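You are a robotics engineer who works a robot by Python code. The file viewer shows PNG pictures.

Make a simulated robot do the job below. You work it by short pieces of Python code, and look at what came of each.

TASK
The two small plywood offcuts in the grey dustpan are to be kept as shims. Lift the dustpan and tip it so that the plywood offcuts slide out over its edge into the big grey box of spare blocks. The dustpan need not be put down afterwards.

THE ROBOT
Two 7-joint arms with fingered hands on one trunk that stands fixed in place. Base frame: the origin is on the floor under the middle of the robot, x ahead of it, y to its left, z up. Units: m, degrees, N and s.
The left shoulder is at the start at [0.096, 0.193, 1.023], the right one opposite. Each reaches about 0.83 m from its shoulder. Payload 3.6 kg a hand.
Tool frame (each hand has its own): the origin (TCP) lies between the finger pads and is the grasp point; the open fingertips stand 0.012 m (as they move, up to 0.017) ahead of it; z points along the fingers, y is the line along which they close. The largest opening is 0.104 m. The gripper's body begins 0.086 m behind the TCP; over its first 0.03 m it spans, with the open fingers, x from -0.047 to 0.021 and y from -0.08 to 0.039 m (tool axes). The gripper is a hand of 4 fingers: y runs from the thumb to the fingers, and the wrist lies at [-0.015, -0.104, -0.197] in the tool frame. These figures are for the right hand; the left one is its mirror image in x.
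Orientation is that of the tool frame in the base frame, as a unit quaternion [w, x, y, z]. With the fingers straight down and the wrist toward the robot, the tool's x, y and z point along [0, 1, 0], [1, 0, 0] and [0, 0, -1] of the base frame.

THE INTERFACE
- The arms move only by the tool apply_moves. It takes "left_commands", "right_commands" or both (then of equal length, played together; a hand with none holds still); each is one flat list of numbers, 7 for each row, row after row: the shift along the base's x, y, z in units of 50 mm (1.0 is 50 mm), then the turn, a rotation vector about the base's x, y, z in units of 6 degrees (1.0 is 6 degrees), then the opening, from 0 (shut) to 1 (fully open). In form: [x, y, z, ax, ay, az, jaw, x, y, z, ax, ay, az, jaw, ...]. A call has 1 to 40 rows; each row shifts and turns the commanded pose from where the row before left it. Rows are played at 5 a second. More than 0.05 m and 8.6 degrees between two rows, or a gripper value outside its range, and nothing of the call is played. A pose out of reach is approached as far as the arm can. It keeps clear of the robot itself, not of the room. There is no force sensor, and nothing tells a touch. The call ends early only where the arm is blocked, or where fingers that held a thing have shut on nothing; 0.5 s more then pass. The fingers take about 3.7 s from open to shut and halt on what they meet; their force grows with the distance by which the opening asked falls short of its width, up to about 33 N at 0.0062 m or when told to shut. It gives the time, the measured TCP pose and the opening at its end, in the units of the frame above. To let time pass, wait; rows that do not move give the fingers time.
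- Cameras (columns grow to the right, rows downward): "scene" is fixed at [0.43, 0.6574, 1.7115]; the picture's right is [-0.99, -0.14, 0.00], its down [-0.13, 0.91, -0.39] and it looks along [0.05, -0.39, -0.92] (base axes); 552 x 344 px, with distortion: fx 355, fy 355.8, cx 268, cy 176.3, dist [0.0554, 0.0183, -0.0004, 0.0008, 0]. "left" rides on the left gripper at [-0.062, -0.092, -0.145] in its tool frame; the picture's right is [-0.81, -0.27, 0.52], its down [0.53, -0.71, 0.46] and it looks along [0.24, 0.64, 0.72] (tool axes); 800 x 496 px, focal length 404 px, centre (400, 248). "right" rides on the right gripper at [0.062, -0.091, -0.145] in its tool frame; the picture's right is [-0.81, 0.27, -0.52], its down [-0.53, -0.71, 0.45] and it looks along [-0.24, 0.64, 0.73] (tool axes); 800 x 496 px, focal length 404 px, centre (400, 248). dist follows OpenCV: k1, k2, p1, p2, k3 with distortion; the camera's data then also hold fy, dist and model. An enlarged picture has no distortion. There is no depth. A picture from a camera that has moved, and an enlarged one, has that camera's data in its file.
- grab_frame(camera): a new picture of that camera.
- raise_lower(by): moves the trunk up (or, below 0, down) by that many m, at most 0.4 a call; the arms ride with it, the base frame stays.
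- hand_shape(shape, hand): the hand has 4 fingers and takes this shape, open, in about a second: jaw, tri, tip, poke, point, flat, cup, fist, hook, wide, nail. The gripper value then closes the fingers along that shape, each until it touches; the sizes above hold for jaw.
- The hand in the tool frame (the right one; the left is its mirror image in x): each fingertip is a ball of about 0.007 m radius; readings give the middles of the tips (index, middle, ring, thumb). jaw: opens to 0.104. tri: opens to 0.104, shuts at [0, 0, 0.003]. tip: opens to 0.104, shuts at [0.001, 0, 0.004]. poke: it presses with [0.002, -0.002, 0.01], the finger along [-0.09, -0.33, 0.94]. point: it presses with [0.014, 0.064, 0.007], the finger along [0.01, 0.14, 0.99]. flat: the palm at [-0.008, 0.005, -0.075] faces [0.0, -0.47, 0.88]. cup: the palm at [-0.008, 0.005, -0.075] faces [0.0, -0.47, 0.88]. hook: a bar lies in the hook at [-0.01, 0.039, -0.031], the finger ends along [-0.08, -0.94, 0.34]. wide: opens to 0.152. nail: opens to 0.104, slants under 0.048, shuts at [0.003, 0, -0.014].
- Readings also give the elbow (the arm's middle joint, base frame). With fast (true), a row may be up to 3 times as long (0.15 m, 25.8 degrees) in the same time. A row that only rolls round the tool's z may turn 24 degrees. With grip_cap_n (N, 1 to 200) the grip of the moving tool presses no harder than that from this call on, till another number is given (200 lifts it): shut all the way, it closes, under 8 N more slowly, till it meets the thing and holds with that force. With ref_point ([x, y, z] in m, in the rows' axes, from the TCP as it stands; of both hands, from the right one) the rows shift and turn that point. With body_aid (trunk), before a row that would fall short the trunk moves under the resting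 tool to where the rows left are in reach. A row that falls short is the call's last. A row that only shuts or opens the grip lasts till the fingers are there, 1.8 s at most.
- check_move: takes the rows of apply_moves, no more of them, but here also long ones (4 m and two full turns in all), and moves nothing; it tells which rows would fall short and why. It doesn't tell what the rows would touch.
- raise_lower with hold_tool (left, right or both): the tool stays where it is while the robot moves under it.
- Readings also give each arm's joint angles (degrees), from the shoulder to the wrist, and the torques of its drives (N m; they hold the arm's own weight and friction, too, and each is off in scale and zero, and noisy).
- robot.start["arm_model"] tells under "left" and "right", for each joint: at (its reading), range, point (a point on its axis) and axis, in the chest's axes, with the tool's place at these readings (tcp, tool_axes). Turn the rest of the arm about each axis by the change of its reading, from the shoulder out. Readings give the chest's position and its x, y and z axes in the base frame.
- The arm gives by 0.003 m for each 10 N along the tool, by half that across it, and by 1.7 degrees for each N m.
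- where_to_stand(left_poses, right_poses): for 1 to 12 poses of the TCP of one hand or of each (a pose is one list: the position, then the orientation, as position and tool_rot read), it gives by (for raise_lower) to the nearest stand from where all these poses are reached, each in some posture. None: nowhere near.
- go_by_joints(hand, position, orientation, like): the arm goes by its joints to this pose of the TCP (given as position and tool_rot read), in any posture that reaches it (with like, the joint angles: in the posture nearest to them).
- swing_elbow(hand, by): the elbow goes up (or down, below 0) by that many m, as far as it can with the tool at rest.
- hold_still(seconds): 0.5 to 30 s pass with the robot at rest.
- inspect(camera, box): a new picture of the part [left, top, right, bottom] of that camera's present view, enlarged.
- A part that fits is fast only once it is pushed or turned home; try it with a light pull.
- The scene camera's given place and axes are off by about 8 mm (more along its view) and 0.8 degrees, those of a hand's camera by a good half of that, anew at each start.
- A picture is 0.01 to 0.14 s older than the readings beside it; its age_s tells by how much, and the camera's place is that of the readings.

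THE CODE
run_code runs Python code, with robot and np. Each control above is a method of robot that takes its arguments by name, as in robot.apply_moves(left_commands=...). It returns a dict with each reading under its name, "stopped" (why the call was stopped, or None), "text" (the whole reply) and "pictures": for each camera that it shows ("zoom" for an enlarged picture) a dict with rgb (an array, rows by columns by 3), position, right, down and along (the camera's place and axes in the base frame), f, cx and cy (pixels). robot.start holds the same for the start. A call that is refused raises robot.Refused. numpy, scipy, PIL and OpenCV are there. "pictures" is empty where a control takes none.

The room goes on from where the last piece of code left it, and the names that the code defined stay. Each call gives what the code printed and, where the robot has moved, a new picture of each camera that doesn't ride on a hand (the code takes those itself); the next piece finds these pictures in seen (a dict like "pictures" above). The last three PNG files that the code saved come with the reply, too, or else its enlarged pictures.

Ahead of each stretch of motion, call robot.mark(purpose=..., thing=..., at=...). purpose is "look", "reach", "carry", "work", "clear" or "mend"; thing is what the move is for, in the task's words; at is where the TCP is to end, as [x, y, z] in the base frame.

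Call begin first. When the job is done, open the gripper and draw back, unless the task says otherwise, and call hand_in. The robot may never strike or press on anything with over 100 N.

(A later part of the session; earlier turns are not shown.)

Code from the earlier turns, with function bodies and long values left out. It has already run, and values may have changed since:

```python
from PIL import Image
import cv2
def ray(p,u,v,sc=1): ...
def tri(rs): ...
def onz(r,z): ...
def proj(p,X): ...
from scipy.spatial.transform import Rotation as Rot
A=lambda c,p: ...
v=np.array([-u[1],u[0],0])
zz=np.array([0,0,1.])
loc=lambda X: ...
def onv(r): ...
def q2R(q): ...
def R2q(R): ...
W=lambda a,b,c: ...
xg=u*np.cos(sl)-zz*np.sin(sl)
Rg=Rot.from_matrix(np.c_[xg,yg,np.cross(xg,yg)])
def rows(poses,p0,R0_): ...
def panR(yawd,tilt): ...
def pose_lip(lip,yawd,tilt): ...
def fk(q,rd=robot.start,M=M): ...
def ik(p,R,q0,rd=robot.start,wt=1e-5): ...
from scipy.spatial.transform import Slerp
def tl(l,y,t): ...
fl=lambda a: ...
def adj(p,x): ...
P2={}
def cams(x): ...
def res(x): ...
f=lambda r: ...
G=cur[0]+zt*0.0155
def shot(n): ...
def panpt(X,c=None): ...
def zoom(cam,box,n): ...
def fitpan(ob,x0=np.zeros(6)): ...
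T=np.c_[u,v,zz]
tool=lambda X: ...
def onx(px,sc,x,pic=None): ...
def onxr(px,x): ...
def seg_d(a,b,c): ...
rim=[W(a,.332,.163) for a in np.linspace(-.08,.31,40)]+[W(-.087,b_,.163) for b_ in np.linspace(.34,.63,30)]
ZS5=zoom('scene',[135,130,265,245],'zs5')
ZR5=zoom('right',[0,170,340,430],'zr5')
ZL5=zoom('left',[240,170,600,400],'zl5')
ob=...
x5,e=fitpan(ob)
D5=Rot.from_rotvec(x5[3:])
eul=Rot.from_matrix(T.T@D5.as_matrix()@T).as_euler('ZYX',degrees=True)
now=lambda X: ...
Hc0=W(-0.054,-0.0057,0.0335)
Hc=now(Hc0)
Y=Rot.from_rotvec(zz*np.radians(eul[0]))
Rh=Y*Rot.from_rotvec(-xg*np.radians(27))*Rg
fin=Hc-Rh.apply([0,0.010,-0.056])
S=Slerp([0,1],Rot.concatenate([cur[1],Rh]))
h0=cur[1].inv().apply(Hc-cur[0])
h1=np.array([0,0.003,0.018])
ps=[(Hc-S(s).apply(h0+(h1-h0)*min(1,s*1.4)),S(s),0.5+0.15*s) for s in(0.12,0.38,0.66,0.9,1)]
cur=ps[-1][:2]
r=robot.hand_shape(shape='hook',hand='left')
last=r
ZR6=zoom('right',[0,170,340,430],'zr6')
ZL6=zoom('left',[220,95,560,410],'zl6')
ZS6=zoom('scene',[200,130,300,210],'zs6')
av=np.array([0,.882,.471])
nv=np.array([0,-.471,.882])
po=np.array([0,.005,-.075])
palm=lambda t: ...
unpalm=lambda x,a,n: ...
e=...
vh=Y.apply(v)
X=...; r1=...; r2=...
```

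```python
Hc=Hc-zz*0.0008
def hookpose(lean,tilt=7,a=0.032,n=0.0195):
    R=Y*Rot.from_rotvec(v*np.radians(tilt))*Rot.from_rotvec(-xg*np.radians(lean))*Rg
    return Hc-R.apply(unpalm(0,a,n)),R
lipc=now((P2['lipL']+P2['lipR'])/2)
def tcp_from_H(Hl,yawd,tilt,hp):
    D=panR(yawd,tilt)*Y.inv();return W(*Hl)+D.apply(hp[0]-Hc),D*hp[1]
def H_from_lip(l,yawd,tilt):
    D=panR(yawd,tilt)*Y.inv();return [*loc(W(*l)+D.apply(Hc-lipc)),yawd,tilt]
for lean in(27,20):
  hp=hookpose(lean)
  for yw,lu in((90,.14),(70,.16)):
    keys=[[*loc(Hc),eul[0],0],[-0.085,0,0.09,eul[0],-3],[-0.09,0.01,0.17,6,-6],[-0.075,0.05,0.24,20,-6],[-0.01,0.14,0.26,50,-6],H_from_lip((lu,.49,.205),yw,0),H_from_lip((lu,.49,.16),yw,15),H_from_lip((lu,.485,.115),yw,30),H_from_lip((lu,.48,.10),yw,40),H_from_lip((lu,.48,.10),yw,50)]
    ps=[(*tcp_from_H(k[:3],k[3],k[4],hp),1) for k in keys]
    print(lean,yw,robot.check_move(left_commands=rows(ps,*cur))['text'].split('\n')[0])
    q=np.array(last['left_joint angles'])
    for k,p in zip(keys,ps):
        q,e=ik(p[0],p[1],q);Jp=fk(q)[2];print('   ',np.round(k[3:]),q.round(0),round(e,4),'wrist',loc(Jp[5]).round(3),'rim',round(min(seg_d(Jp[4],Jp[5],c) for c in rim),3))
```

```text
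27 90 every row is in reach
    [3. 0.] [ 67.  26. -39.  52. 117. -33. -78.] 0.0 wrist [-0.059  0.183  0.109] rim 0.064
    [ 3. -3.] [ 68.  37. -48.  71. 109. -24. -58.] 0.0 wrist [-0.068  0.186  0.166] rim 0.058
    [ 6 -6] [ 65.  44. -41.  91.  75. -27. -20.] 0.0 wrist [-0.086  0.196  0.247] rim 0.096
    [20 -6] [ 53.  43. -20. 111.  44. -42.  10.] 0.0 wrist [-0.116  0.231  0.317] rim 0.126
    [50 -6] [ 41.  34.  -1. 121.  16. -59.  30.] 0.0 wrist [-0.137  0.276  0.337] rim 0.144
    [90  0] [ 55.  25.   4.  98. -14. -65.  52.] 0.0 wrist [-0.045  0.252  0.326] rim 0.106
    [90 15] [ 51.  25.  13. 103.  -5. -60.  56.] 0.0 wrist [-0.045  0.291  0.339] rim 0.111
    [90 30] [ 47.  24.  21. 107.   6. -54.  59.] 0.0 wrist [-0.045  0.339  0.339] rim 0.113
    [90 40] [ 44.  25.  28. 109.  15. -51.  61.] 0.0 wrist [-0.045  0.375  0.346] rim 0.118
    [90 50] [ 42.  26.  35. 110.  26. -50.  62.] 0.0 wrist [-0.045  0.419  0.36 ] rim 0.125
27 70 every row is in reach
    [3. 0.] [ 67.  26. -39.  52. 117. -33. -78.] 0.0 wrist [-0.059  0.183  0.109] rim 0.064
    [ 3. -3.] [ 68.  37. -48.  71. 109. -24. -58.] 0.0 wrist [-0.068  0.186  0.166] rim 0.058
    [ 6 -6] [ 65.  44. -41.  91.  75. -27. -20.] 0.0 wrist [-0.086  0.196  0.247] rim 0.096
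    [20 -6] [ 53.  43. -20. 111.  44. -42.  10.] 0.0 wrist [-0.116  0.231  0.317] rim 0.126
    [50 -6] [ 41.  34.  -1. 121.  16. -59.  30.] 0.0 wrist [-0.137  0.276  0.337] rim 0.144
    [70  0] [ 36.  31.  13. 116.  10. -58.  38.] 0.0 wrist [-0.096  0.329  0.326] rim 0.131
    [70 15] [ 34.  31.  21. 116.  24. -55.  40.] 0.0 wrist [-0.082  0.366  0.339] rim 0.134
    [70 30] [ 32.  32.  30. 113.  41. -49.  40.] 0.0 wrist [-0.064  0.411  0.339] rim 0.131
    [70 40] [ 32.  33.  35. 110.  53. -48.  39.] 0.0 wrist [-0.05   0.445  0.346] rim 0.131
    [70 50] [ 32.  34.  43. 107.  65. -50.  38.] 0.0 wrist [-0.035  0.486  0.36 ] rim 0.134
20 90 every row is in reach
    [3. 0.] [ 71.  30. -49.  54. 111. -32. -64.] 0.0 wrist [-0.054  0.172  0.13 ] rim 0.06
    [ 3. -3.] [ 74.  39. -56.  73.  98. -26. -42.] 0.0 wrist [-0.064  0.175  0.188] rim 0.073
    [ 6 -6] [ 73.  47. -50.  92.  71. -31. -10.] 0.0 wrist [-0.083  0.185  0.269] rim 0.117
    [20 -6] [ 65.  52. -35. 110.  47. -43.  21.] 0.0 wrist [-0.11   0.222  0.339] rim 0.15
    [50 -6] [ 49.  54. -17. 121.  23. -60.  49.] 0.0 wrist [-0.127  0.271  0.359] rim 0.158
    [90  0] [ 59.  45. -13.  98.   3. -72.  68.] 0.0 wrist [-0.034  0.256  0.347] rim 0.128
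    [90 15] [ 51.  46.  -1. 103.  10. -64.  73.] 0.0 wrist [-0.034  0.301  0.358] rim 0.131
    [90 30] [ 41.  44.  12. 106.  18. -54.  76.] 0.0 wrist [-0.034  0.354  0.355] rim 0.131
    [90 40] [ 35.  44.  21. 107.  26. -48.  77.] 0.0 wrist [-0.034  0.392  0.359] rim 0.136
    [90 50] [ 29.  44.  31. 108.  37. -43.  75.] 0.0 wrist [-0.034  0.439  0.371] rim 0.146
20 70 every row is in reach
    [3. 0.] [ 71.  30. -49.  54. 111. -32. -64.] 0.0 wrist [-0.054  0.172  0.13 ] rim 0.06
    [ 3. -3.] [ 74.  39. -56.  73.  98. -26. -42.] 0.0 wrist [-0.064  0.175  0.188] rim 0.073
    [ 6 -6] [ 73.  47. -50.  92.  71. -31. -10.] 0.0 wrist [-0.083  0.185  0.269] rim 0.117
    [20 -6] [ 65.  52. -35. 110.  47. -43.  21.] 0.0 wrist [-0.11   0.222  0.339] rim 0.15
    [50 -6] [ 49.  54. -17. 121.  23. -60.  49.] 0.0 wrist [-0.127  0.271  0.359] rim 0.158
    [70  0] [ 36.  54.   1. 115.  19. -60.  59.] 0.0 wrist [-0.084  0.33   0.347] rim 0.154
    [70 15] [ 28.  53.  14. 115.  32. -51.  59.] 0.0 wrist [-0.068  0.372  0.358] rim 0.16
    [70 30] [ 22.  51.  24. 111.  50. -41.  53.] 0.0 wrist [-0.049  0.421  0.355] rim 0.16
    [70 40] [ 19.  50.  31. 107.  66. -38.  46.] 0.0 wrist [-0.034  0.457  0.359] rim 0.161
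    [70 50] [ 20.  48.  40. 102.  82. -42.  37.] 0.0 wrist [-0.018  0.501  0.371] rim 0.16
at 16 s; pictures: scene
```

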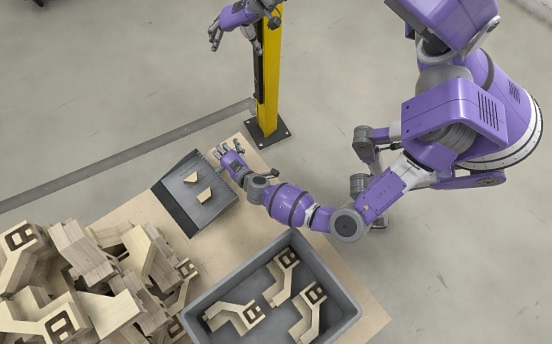

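```python
from PIL import ImageDraw
ZF=robot.inspect(camera='scene',box=[225,150,385,260])['pictures']['zoom']
qn=np.array(last['left_joint angles']);Jp=fk(qn)[2]
im=Image.fromarray(ZF['rgb']);im=im.resize((im.width*2,im.height*2),Image.LANCZOS);dr=ImageDraw.Draw(im)
ax5=Rot.identity()
def axis5(q):
    a=fk(q)[2][4];q2=np.array(q,float);q2[4]+=10;R=fk(q2)[1]*fk(q)[1].inv();d=R.as_rotvec();d/=np.linalg.norm(d)
    if d@(fk(q)[2][5]-a)<0:d=-d
    return a,d
a5,d5=axis5(qn)
for s in np.arange(-0.09,0.21,0.03):
    X=a5+d5*s;c=proj(A('S',ZF),X)*2;dep=(X-ZF['position'])@ZF['along'];rr=0.05*ZF['f']*2/dep
    c2=proj(A('S',ZF),X+d5*.01)*2;t=(c2-c)/np.linalg.norm(c2-c);nn=np.array([-t[1],t[0]])
    dr.line([tuple(c-nn*rr),tuple(c+nn*rr)],fill='red');dr.text(tuple(c),'%.2f'%s,fill='yellow')
cr=0.03;cc=(-0.091+cr,0.327+cr)
rim=[W(a,.327,.163) for a in np.linspace(cc[0],.31,60)]+[W(-.091,b_,.163) for b_ in np.linspace(cc[1],.63,50)]+[W(cc[0]-cr*np.cos(t),cc[1]-cr*np.sin(t),.163) for t in np.linspace(0,np.pi/2,8)]
for X in rim:
    c=proj(A('S',ZF),X)*2;dr.ellipse([*(c-2),*(c+2)],fill='lime')
im.save('f.png')
print(last['left_elbow'],Jp[3])
for lean in(5,10,15,20):
    hp=hookpose(lean)
    for dq in(0,-15,-30):
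        q,e=ik(*hp,qn+np.array([-dq*.6,0,dq,0,0,0,0]));a,d=axis5(q)
        print(lean,dq,q.round(0),'elbow',fk(q)[2][3].round(3),[round(min(np.linalg.norm(a+d*s-c) for c in rim),3) for s in(-.06,-.03,0,.03,.06,.09,.12)])
```

```text
[0.2468, 0.3707, 0.8154] [0.2488 0.3714 0.8156]
5 0 [ 81.  31. -62.  55.  96. -38. -40.] elbow [0.303 0.333 0.834] [np.float64(0.109), np.float64(0.096), np.float64(0.088), np.float64(0.087), np.float64(0.094), np.float64(0.108), np.float64(0.127)]
5 -15 [ 85.  33. -72.  55. 104. -34. -41.] elbow [0.31  0.339 0.847] [np.float64(0.118), np.float64(0.104), np.float64(0.096), np.float64(0.093), np.float64(0.098), np.float64(0.11), np.float64(0.128)]
5 -30 [ 89.  34. -80.  55. 113. -31. -43.] elbow [0.318 0.342 0.859] [np.float64(0.128), np.float64(0.114), np.float64(0.104), np.float64(0.1), np.float64(0.103), np.float64(0.114), np.float64(0.13)]
10 0 [ 78.  32. -59.  56. 101. -35. -47.] elbow [0.293 0.335 0.825] [np.float64(0.103), np.float64(0.088), np.float64(0.078), np.float64(0.075), np.float64(0.081), np.float64(0.094), np.float64(0.114)]
10 -15 [ 82.  33. -68.  56. 109. -31. -48.] elbow [0.3   0.341 0.836] [np.float64(0.109), np.float64(0.094), np.float64(0.084), np.float64(0.079), np.float64(0.084), np.float64(0.096), np.float64(0.115)]
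10 -30 [ 85.  34. -75.  56. 116. -28. -51.] elbow [0.306 0.344 0.847] [np.float64(0.117), np.float64(0.102), np.float64(0.09), np.float64(0.085), np.float64(0.087), np.float64(0.098), np.float64(0.116)]
15 0 [ 75.  31. -55.  56. 106. -32. -55.] elbow [0.282 0.333 0.814] [np.float64(0.099), np.float64(0.083), np.float64(0.071), np.float64(0.066), np.float64(0.07), np.float64(0.084), np.float64(0.103)]
15 -15 [ 78.  33. -62.  56. 113. -29. -57.] elbow [0.288 0.339 0.823] [np.float64(0.102), np.float64(0.086), np.float64(0.073), np.float64(0.067), np.float64(0.071), np.float64(0.084), np.float64(0.103)]
15 -30 [ 80.  34. -68.  56. 120. -27. -59.] elbow [0.294 0.343 0.832] [np.float64(0.106), np.float64(0.09), np.float64(0.077), np.float64(0.07), np.float64(0.073), np.float64(0.085), np.float64(0.104)]
20 0 [ 71.  30. -49.  54. 111. -32. -64.] elbow [0.272 0.328 0.801] [np.float64(0.099), np.float64(0.081), np.float64(0.067), np.float64(0.061), np.float64(0.064), np.float64(0.077), np.float64(0.096)]
20 -15 [ 73.  31. -55.  54. 118. -29. -66.] elbow [0.277 0.333 0.809] [np.float64(0.098), np.float64(0.081), np.float64(0.067), np.float64(0.06), np.float64(0.063), np.float64(0.076), np.float64(0.096)]
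20 -30 [ 76.  32. -60.  54. 124. -27. -69.] elbow [0.282 0.338 0.816] [np.float64(0.099), np.float64(0.081), np.float64(0.067), np.float64(0.06), np.float64(0.063), np.float64(0.076), np.float64(0.095)]
at 16 s; pictures: f.png
```

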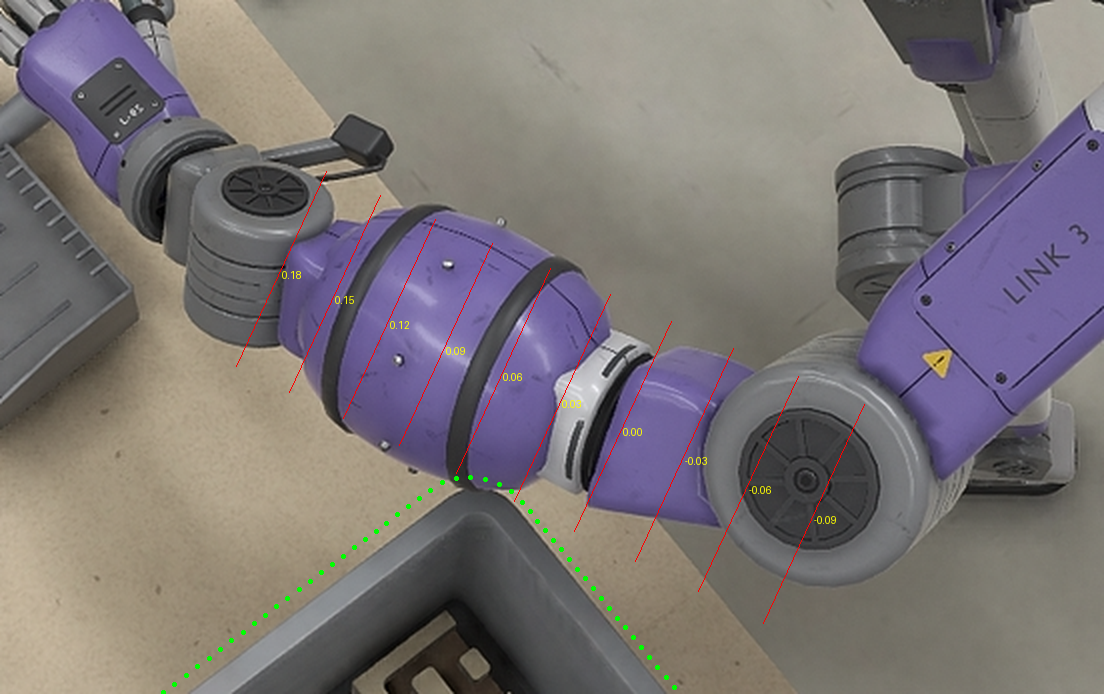

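```python
hp=hookpose(10)
robot.mark(purpose='mend',thing='grey dustpan (hook grip round its handle)',at=fl(hp[0]))
K=[(25.5,.5,.040,.080),(22,2,.035,.072),(17,4,.029,.061),(13,5.8,.025,.049),(10.8,6.8,.0245,.037),(10,7,.027,.027),(10,7,.030,.0215),(10,7,.032,.0195)]
ps=[(*hookpose(*k),1) for k in K]
q=qn
for p in ps:
    q,e=ik(p[0],p[1],q);a,d=axis5(q);print([round(float(min(np.linalg.norm(a+d*s-c) for c in rim)),3) for s in(-.06,0,.03,.06,.09)])
cmd=rows(ps,*cur);c=robot.check_move(left_commands=cmd);print(c['text'])
if 'short' not in c['text']:
    r=robot.apply_moves(left_commands=cmd);last=r;cur=ps[-1][:2];print(r['text'][:450],r['stopped'],cur[0])
    L7=shot('l7');ZR7=zoom('right',[0,170,340,430],'zr7')
```

```text
[0.101, 0.076, 0.066, 0.063, 0.069]
[0.102, 0.078, 0.071, 0.07, 0.079]
[0.105, 0.083, 0.079, 0.082, 0.094]
[0.107, 0.086, 0.085, 0.091, 0.104]
[0.107, 0.086, 0.085, 0.092, 0.106]
[0.105, 0.083, 0.081, 0.088, 0.102]
[0.104, 0.08, 0.077, 0.083, 0.097]
[0.103, 0.079, 0.075, 0.081, 0.094]
every row is in reach
left fingertips at the last pose, as now bent (base frame): [[0.639, 0.119, 0.56], [0.655, 0.127, 0.551], [0.661, 0.146, 0.552], [0.625, 0.087, 0.596]]
clock: 18.5
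left_position: [0.6185, 0.1424, 0.5383]
left_tool_rot: [0.124, 0.897, 0.42, -0.059]
left_grip_width: 0.0399
left_shape: hook
left_fingertips: [[-0.0084, 0.0328, -0.0163], [0.0102, 0.0371, -0.0103], [0.0282, 0.0311, -0.0151], [-0.0497, 0.0496, -0.0421]]
left_joint angles: [79.3, 31.9, -61.4, 55.4, 103.4, -33.7, -47.5]
left_joint torques: [14.49, 2.91, 5.21, 2.93, 0.36, 0.21, -0.07]
left_elbow: [0.2966, 0.3345, 0.8251]
right_position: [ None [0.6187 0.1421 0.5379]
at 19 s; pictures: scene, l7.png, zr7.png
```

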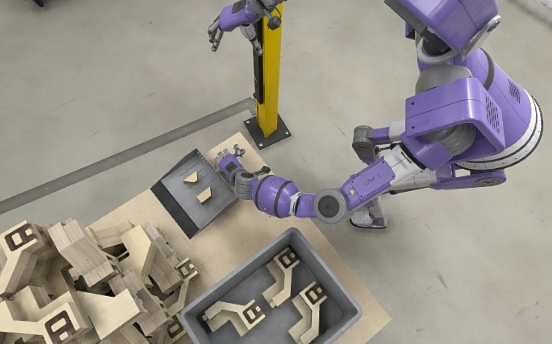

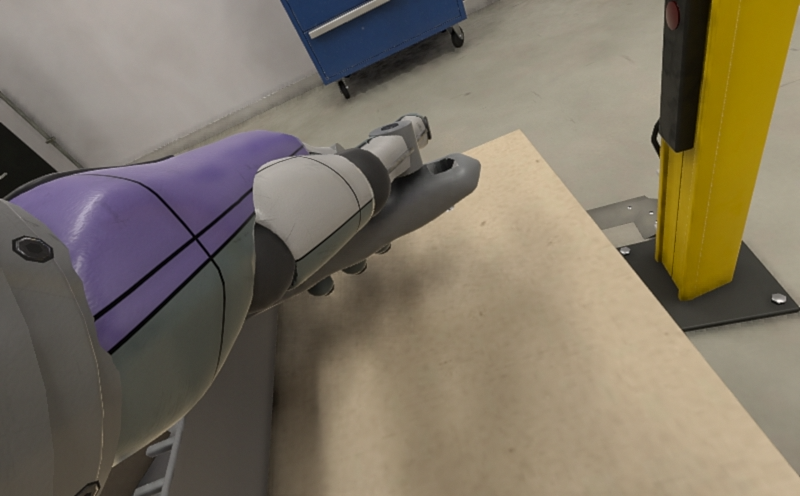

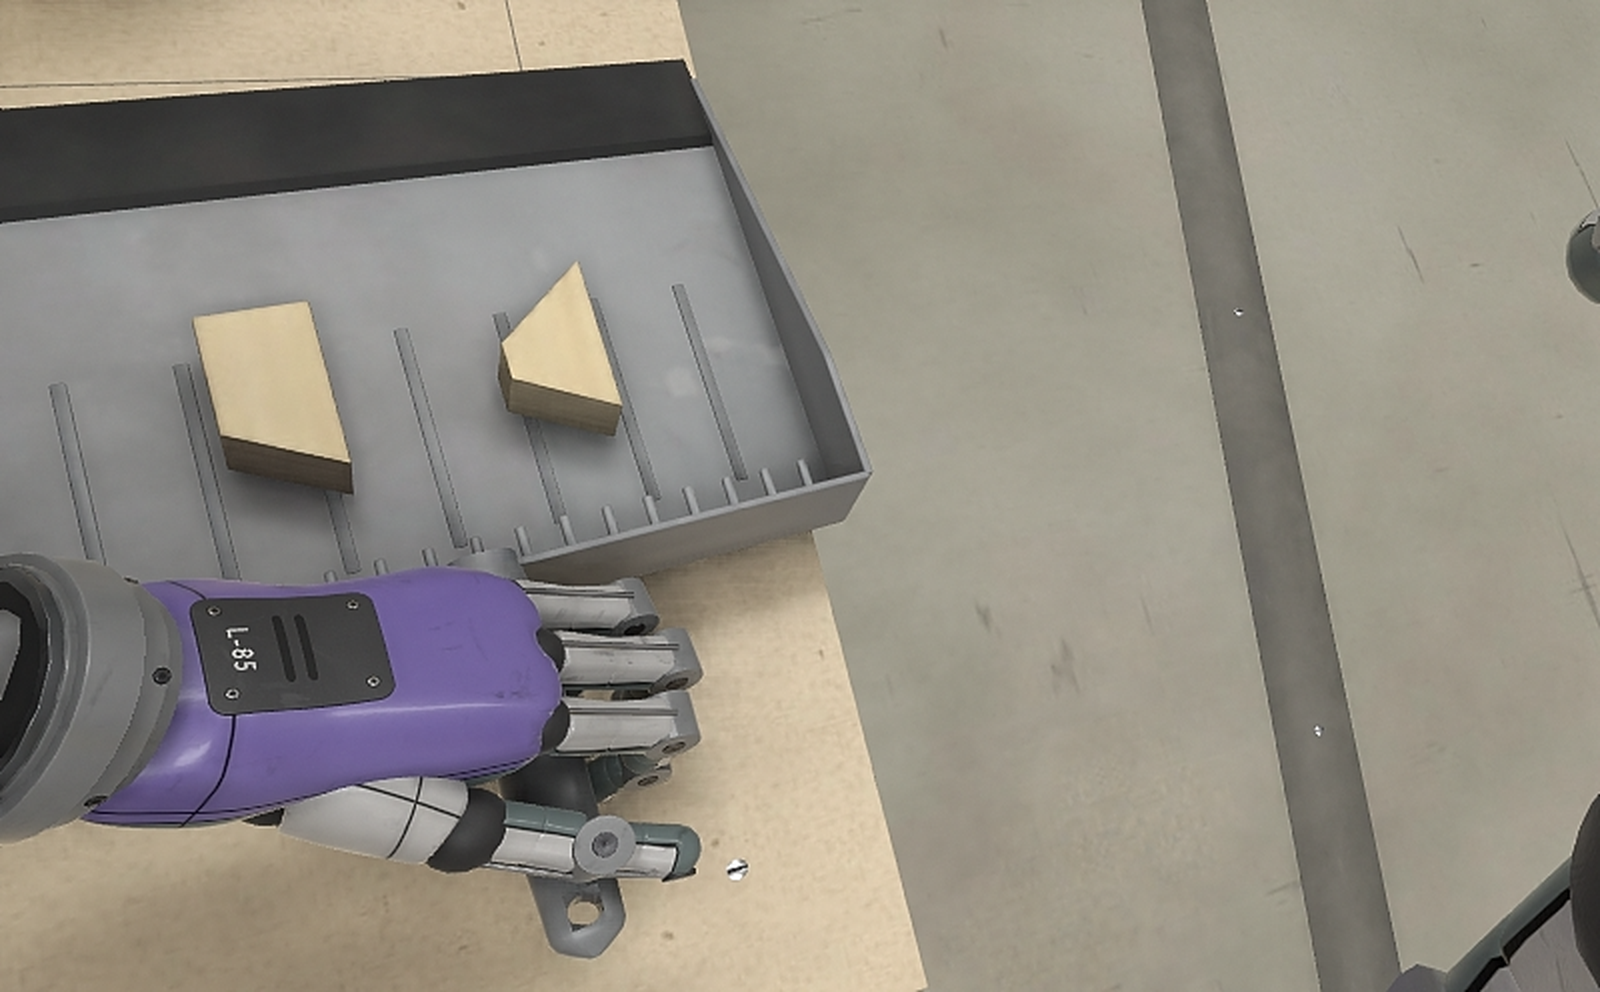

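```python
r=robot.apply_moves(left_commands=[0,0,0,0,0,0,0]);last=r;print(r['text'][:450],r['stopped'],cur[0])
for t in last['left_fingertips']:print(palm(np.array(t)))
ZL8=zoom('left',[220,95,560,410],'zl8');ZR8=zoom('right',[0,170,340,430],'zr8');ZS8=zoom('scene',[135,130,265,245],'zs8')
```

```text
clock: 20.4
left_position: [0.6179, 0.1418, 0.5374]
left_tool_rot: [0.127, 0.897, 0.418, -0.063]
left_grip_width: 0.0163
left_shape: hook
left_fingertips: [[-0.0069, 0.0104, -0.0319], [0.0102, 0.0056, -0.0351], [0.027, 0.0015, -0.0395], [-0.05, 0.0492, -0.0426]]
left_joint angles: [79.1, 31.8, -61.0, 55.0, 104.0, -34.1, -48.0]
left_joint torques: [16.39, 2.52, 6.46, 3.44, 0.31, 0.43, -0.27]
left_elbow: [0.2938, 0.3353, 0.8252]
right_position: [0. None [0.6187 0.1421 0.5379]
[-0.0069  0.0251  0.0355]
[0.0102 0.0193 0.0349]
[0.027  0.0136 0.033 ]
[-0.05    0.0542  0.0078]
at 20 s; pictures: scene, zl8.png, zr8.png, zs8.png
```

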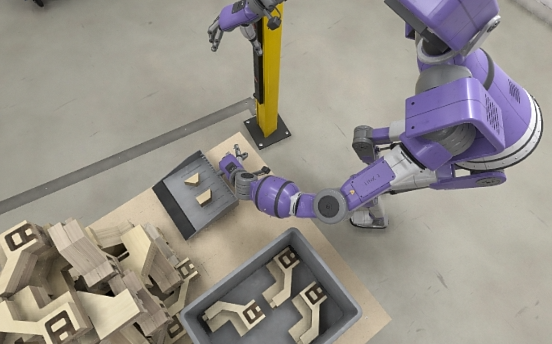

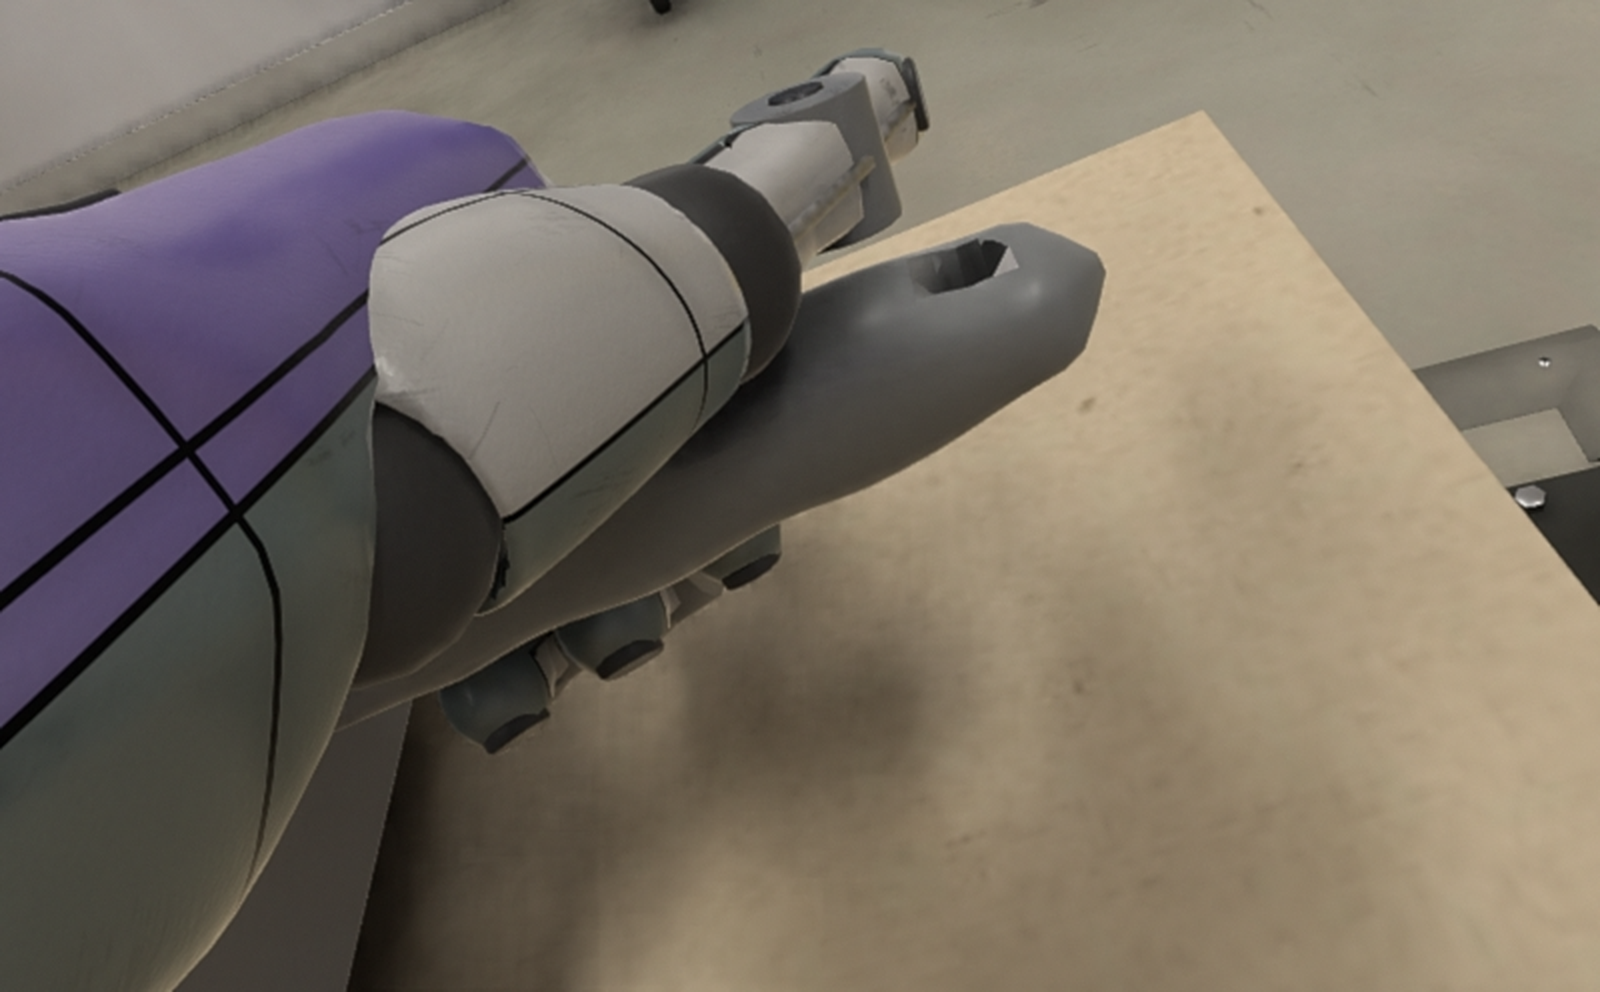

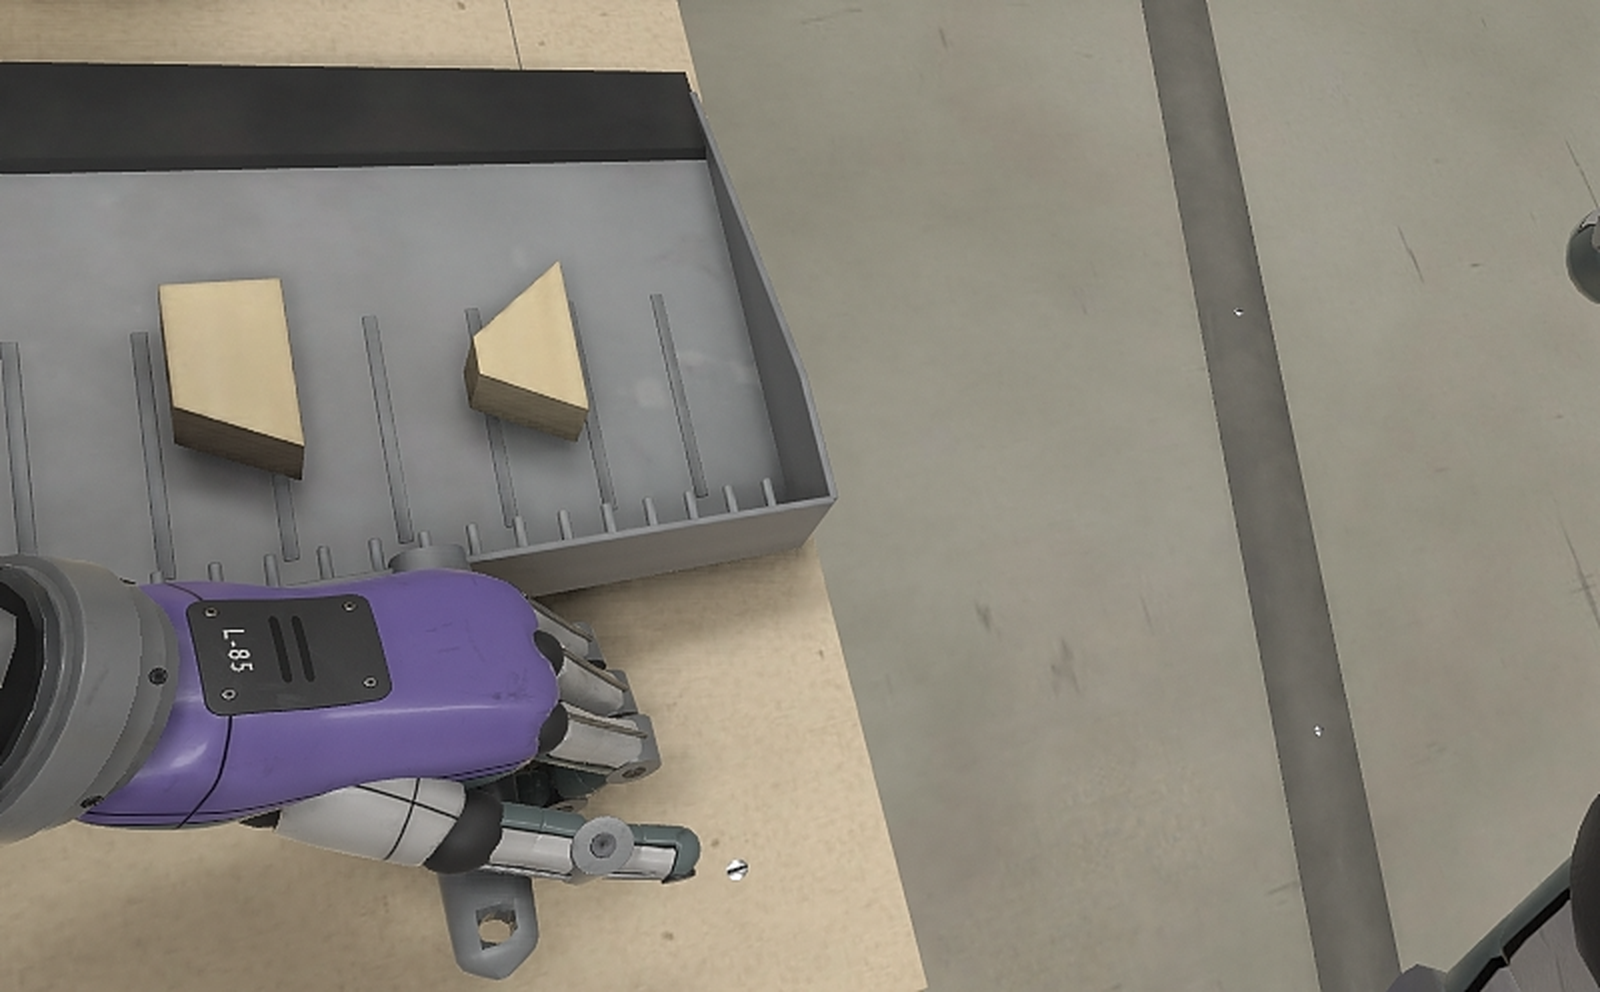

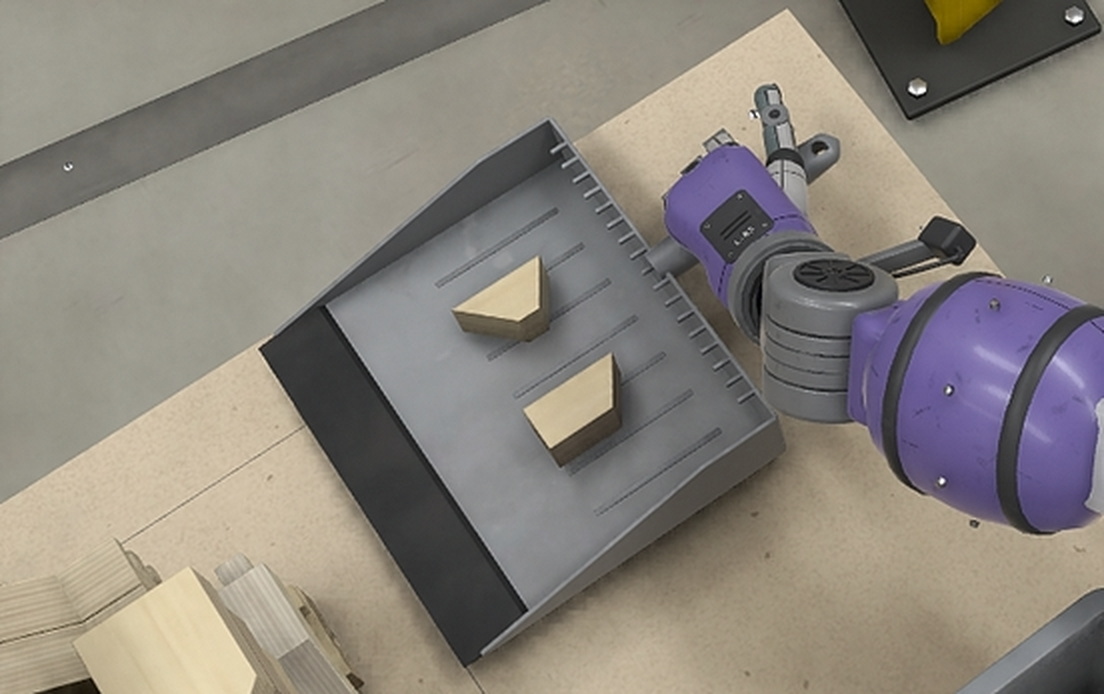

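```python
k=H_from_lip((.14,.49,.205),90,0)
robot.mark(purpose='carry',thing='grey dustpan with the plywood offcuts',at=fl(tcp_from_H(k[:3],90,0,hp)[0]))
ps=[(hp[0]+s*zz*0.06,panR(0,-2*s)*hp[1],0) for s in(0.08,0.25,0.5,0.78,1)]
r=robot.apply_moves(left_commands=rows(ps,*cur));last=r;cur=ps[-1][:2];print(r['text'][:450],r['stopped'],cur[0])
ZL9=zoom('left',[220,95,560,410],'zl9');ZR9=zoom('right',[0,130,340,430],'zr9');ZS9=zoom('scene',[135,130,265,245],'zs9')
```

```text
clock: 21.9
left_position: [0.6175, 0.1428, 0.5976]
left_tool_rot: [0.117, 0.901, 0.416, -0.044]
left_grip_width: 0.0075
left_shape: hook
left_fingertips: [[-0.0066, -0.0003, -0.0391], [0.0099, -0.0025, -0.0452], [0.0272, -0.0046, -0.0492], [-0.05, 0.0492, -0.0426]]
left_joint angles: [84.5, 40.7, -67.6, 71.8, 93.7, -31.9, -28.7]
left_joint torques: [17.14, 3.06, 7.95, 3.12, 0.1, 1.01, -0.22]
left_elbow: [0.2921, 0.3756, 0.863]
right_position: [0 None [0.6187 0.1421 0.5979]
at 22 s; pictures: scene, zl9.png, zr9.png, zs9.png
```

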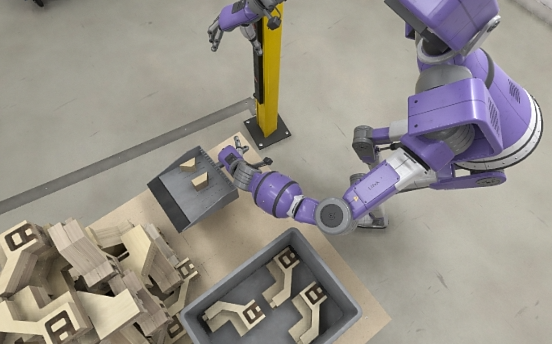

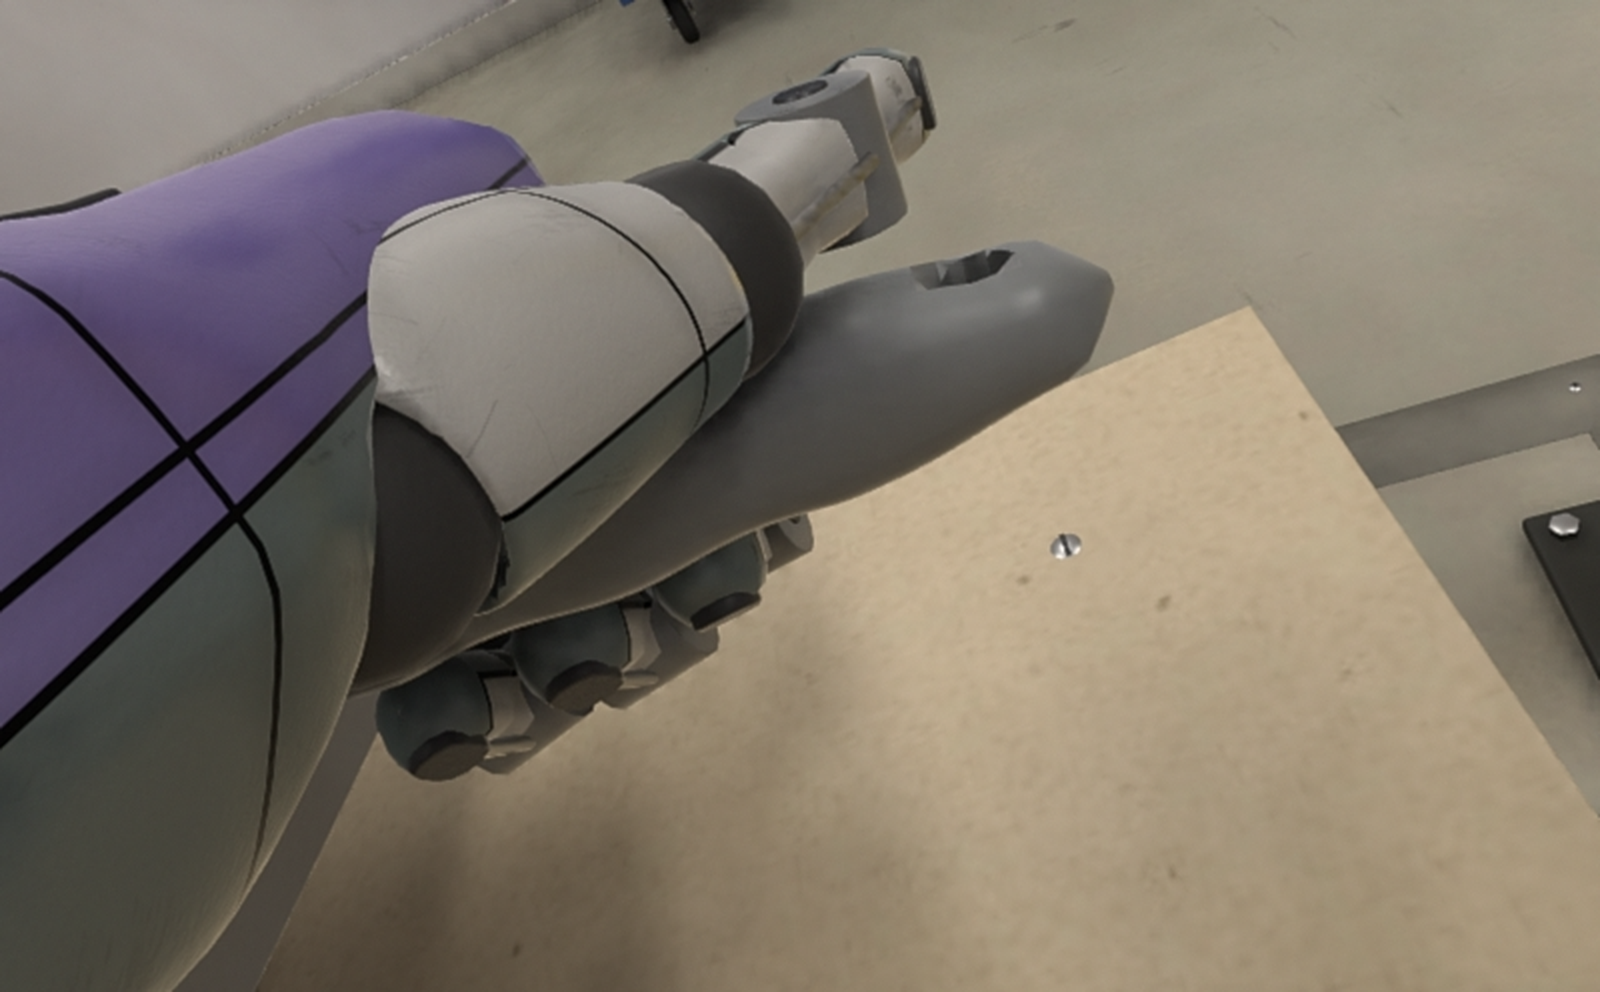

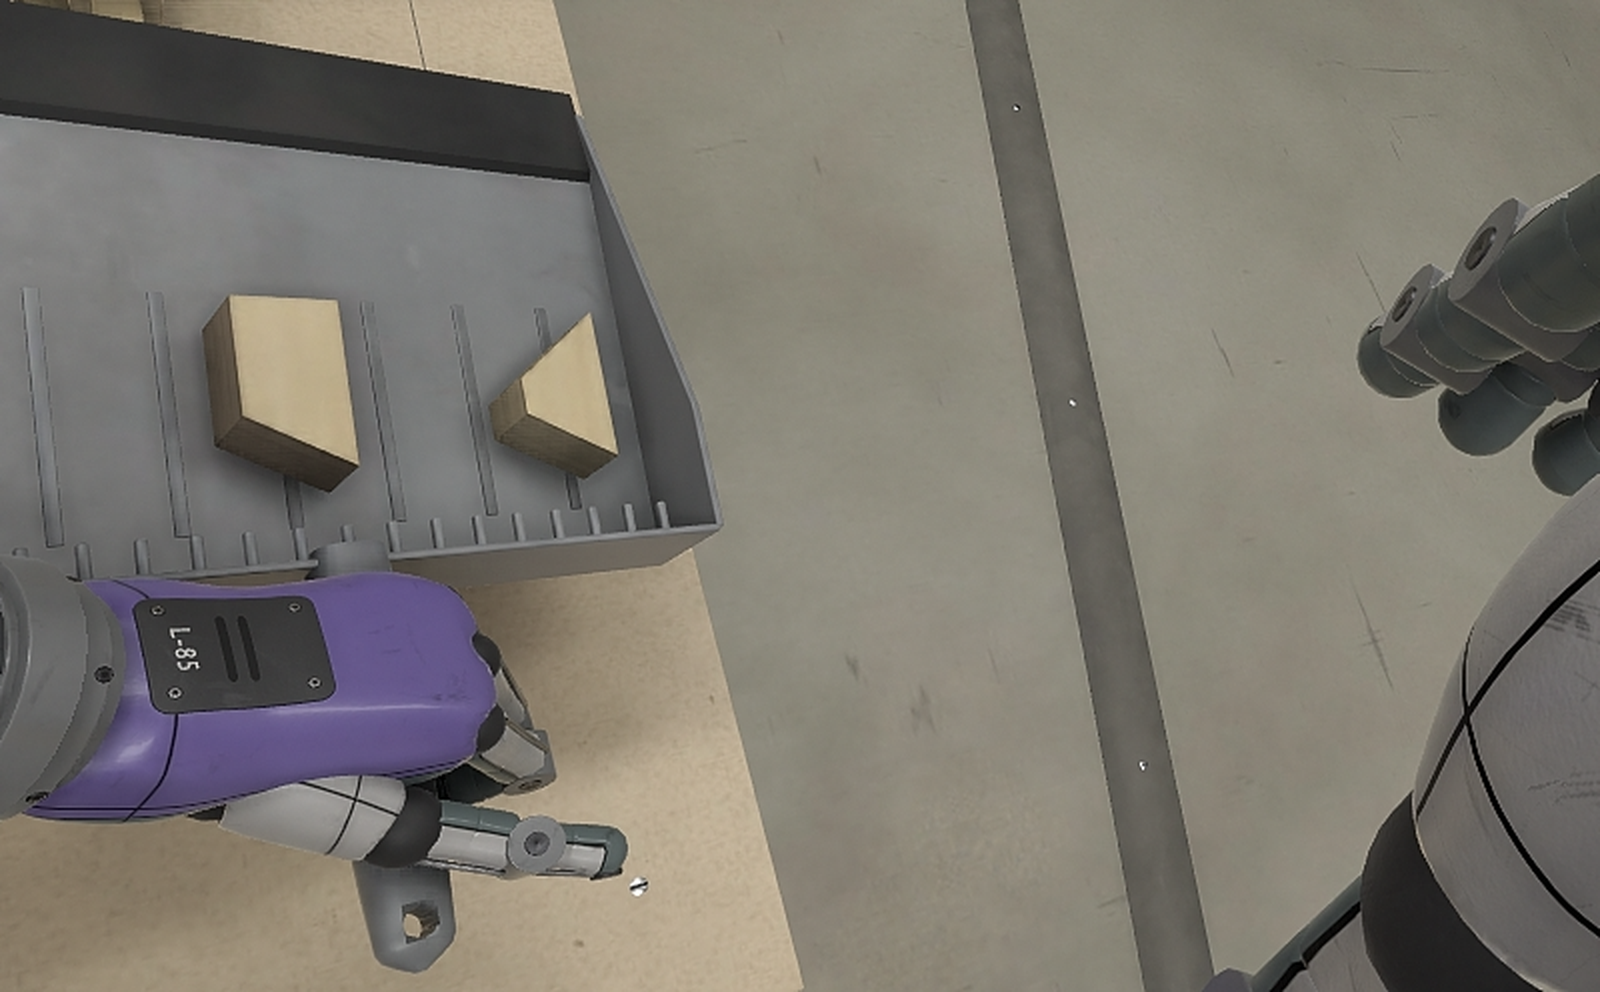

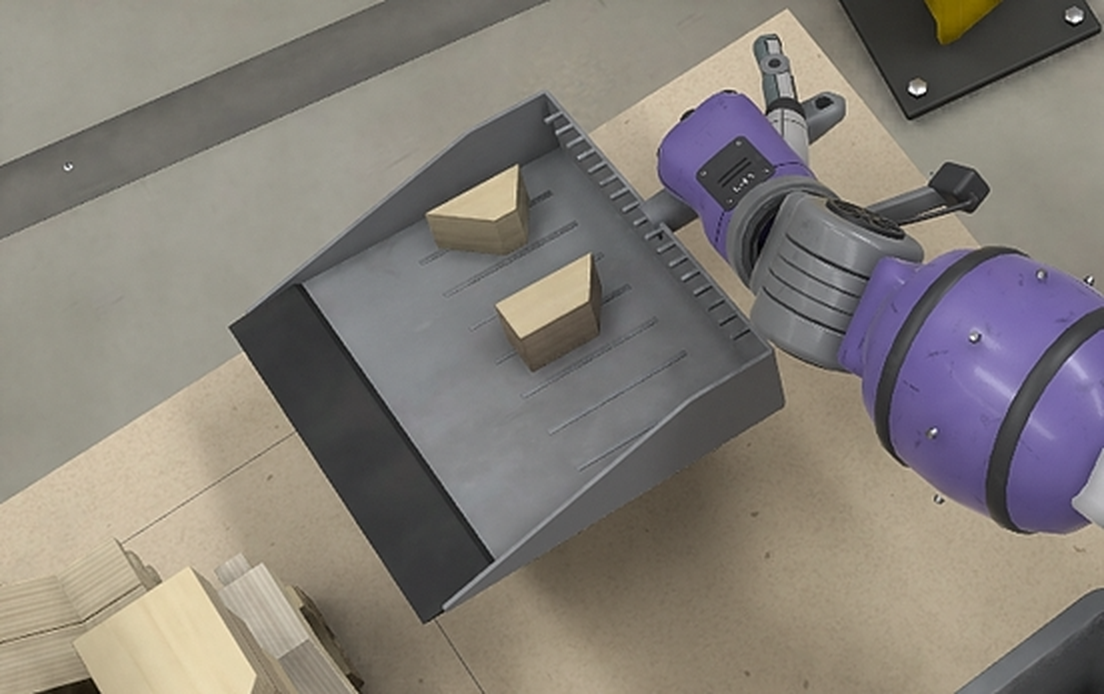

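```python
ob=[('lipR','S',ZS9,(228,326),2),('lipL','S',ZS9,(424,624),2),('backR_top','S',ZS9,(546,91),2),('backL_top','S',ZS9,(774,349),2),('backL_bot','S',ZS9,(784,406),2),('hole','S',ZS9,(823,102),2),
('lipR','R',ZR9,(570,95),2),('backR_top','R',ZR9,(722,527),2),('backR_bot','R',ZR9,(663,564),2),('hole','R',ZR9,(421,921),2),('hole','N',ZL9,(962,270),2),('tip','N',ZL9,(1112,278),2)]
def report(x):
    D=Rot.from_rotvec(x[3:]);print(Rot.from_matrix(T.T@D.as_matrix()@T).as_euler('ZYX',degrees=True))
    for k in('lipR','lipL','backL_bot','backR_bot','tip'):print(k,loc(G+x[:3]+D.apply(P2[k]-G)))
x9,e=fitpan(ob);print(e);report(x9)
ZS9b=robot.inspect(camera='scene',box=[135,130,265,245])['pictures']['zoom']
print(np.abs(cv2.GaussianBlur(ZS9b['rgb'],(5,5),0).astype(int)-cv2.GaussianBlur(ZS9['rgb'],(5,5),0)).max())
im=Image.fromarray(ZS9b['rgb']);im.resize((im.width*2,im.height*2),Image.LANCZOS).save('zs9b.png')
```

```text
3.0895708252427596
[-1.822  -6.7344 15.4149]
lipR [ 0.1948 -0.0917  0.0606]
lipL [0.1934 0.1407 0.1249]
backL_bot [-0.0173  0.1467  0.0964]
backR_bot [-0.0178 -0.0848  0.0336]
tip [-0.1499  0.0214  0.1039]
3
at 22 s; pictures: zs9b.png
```

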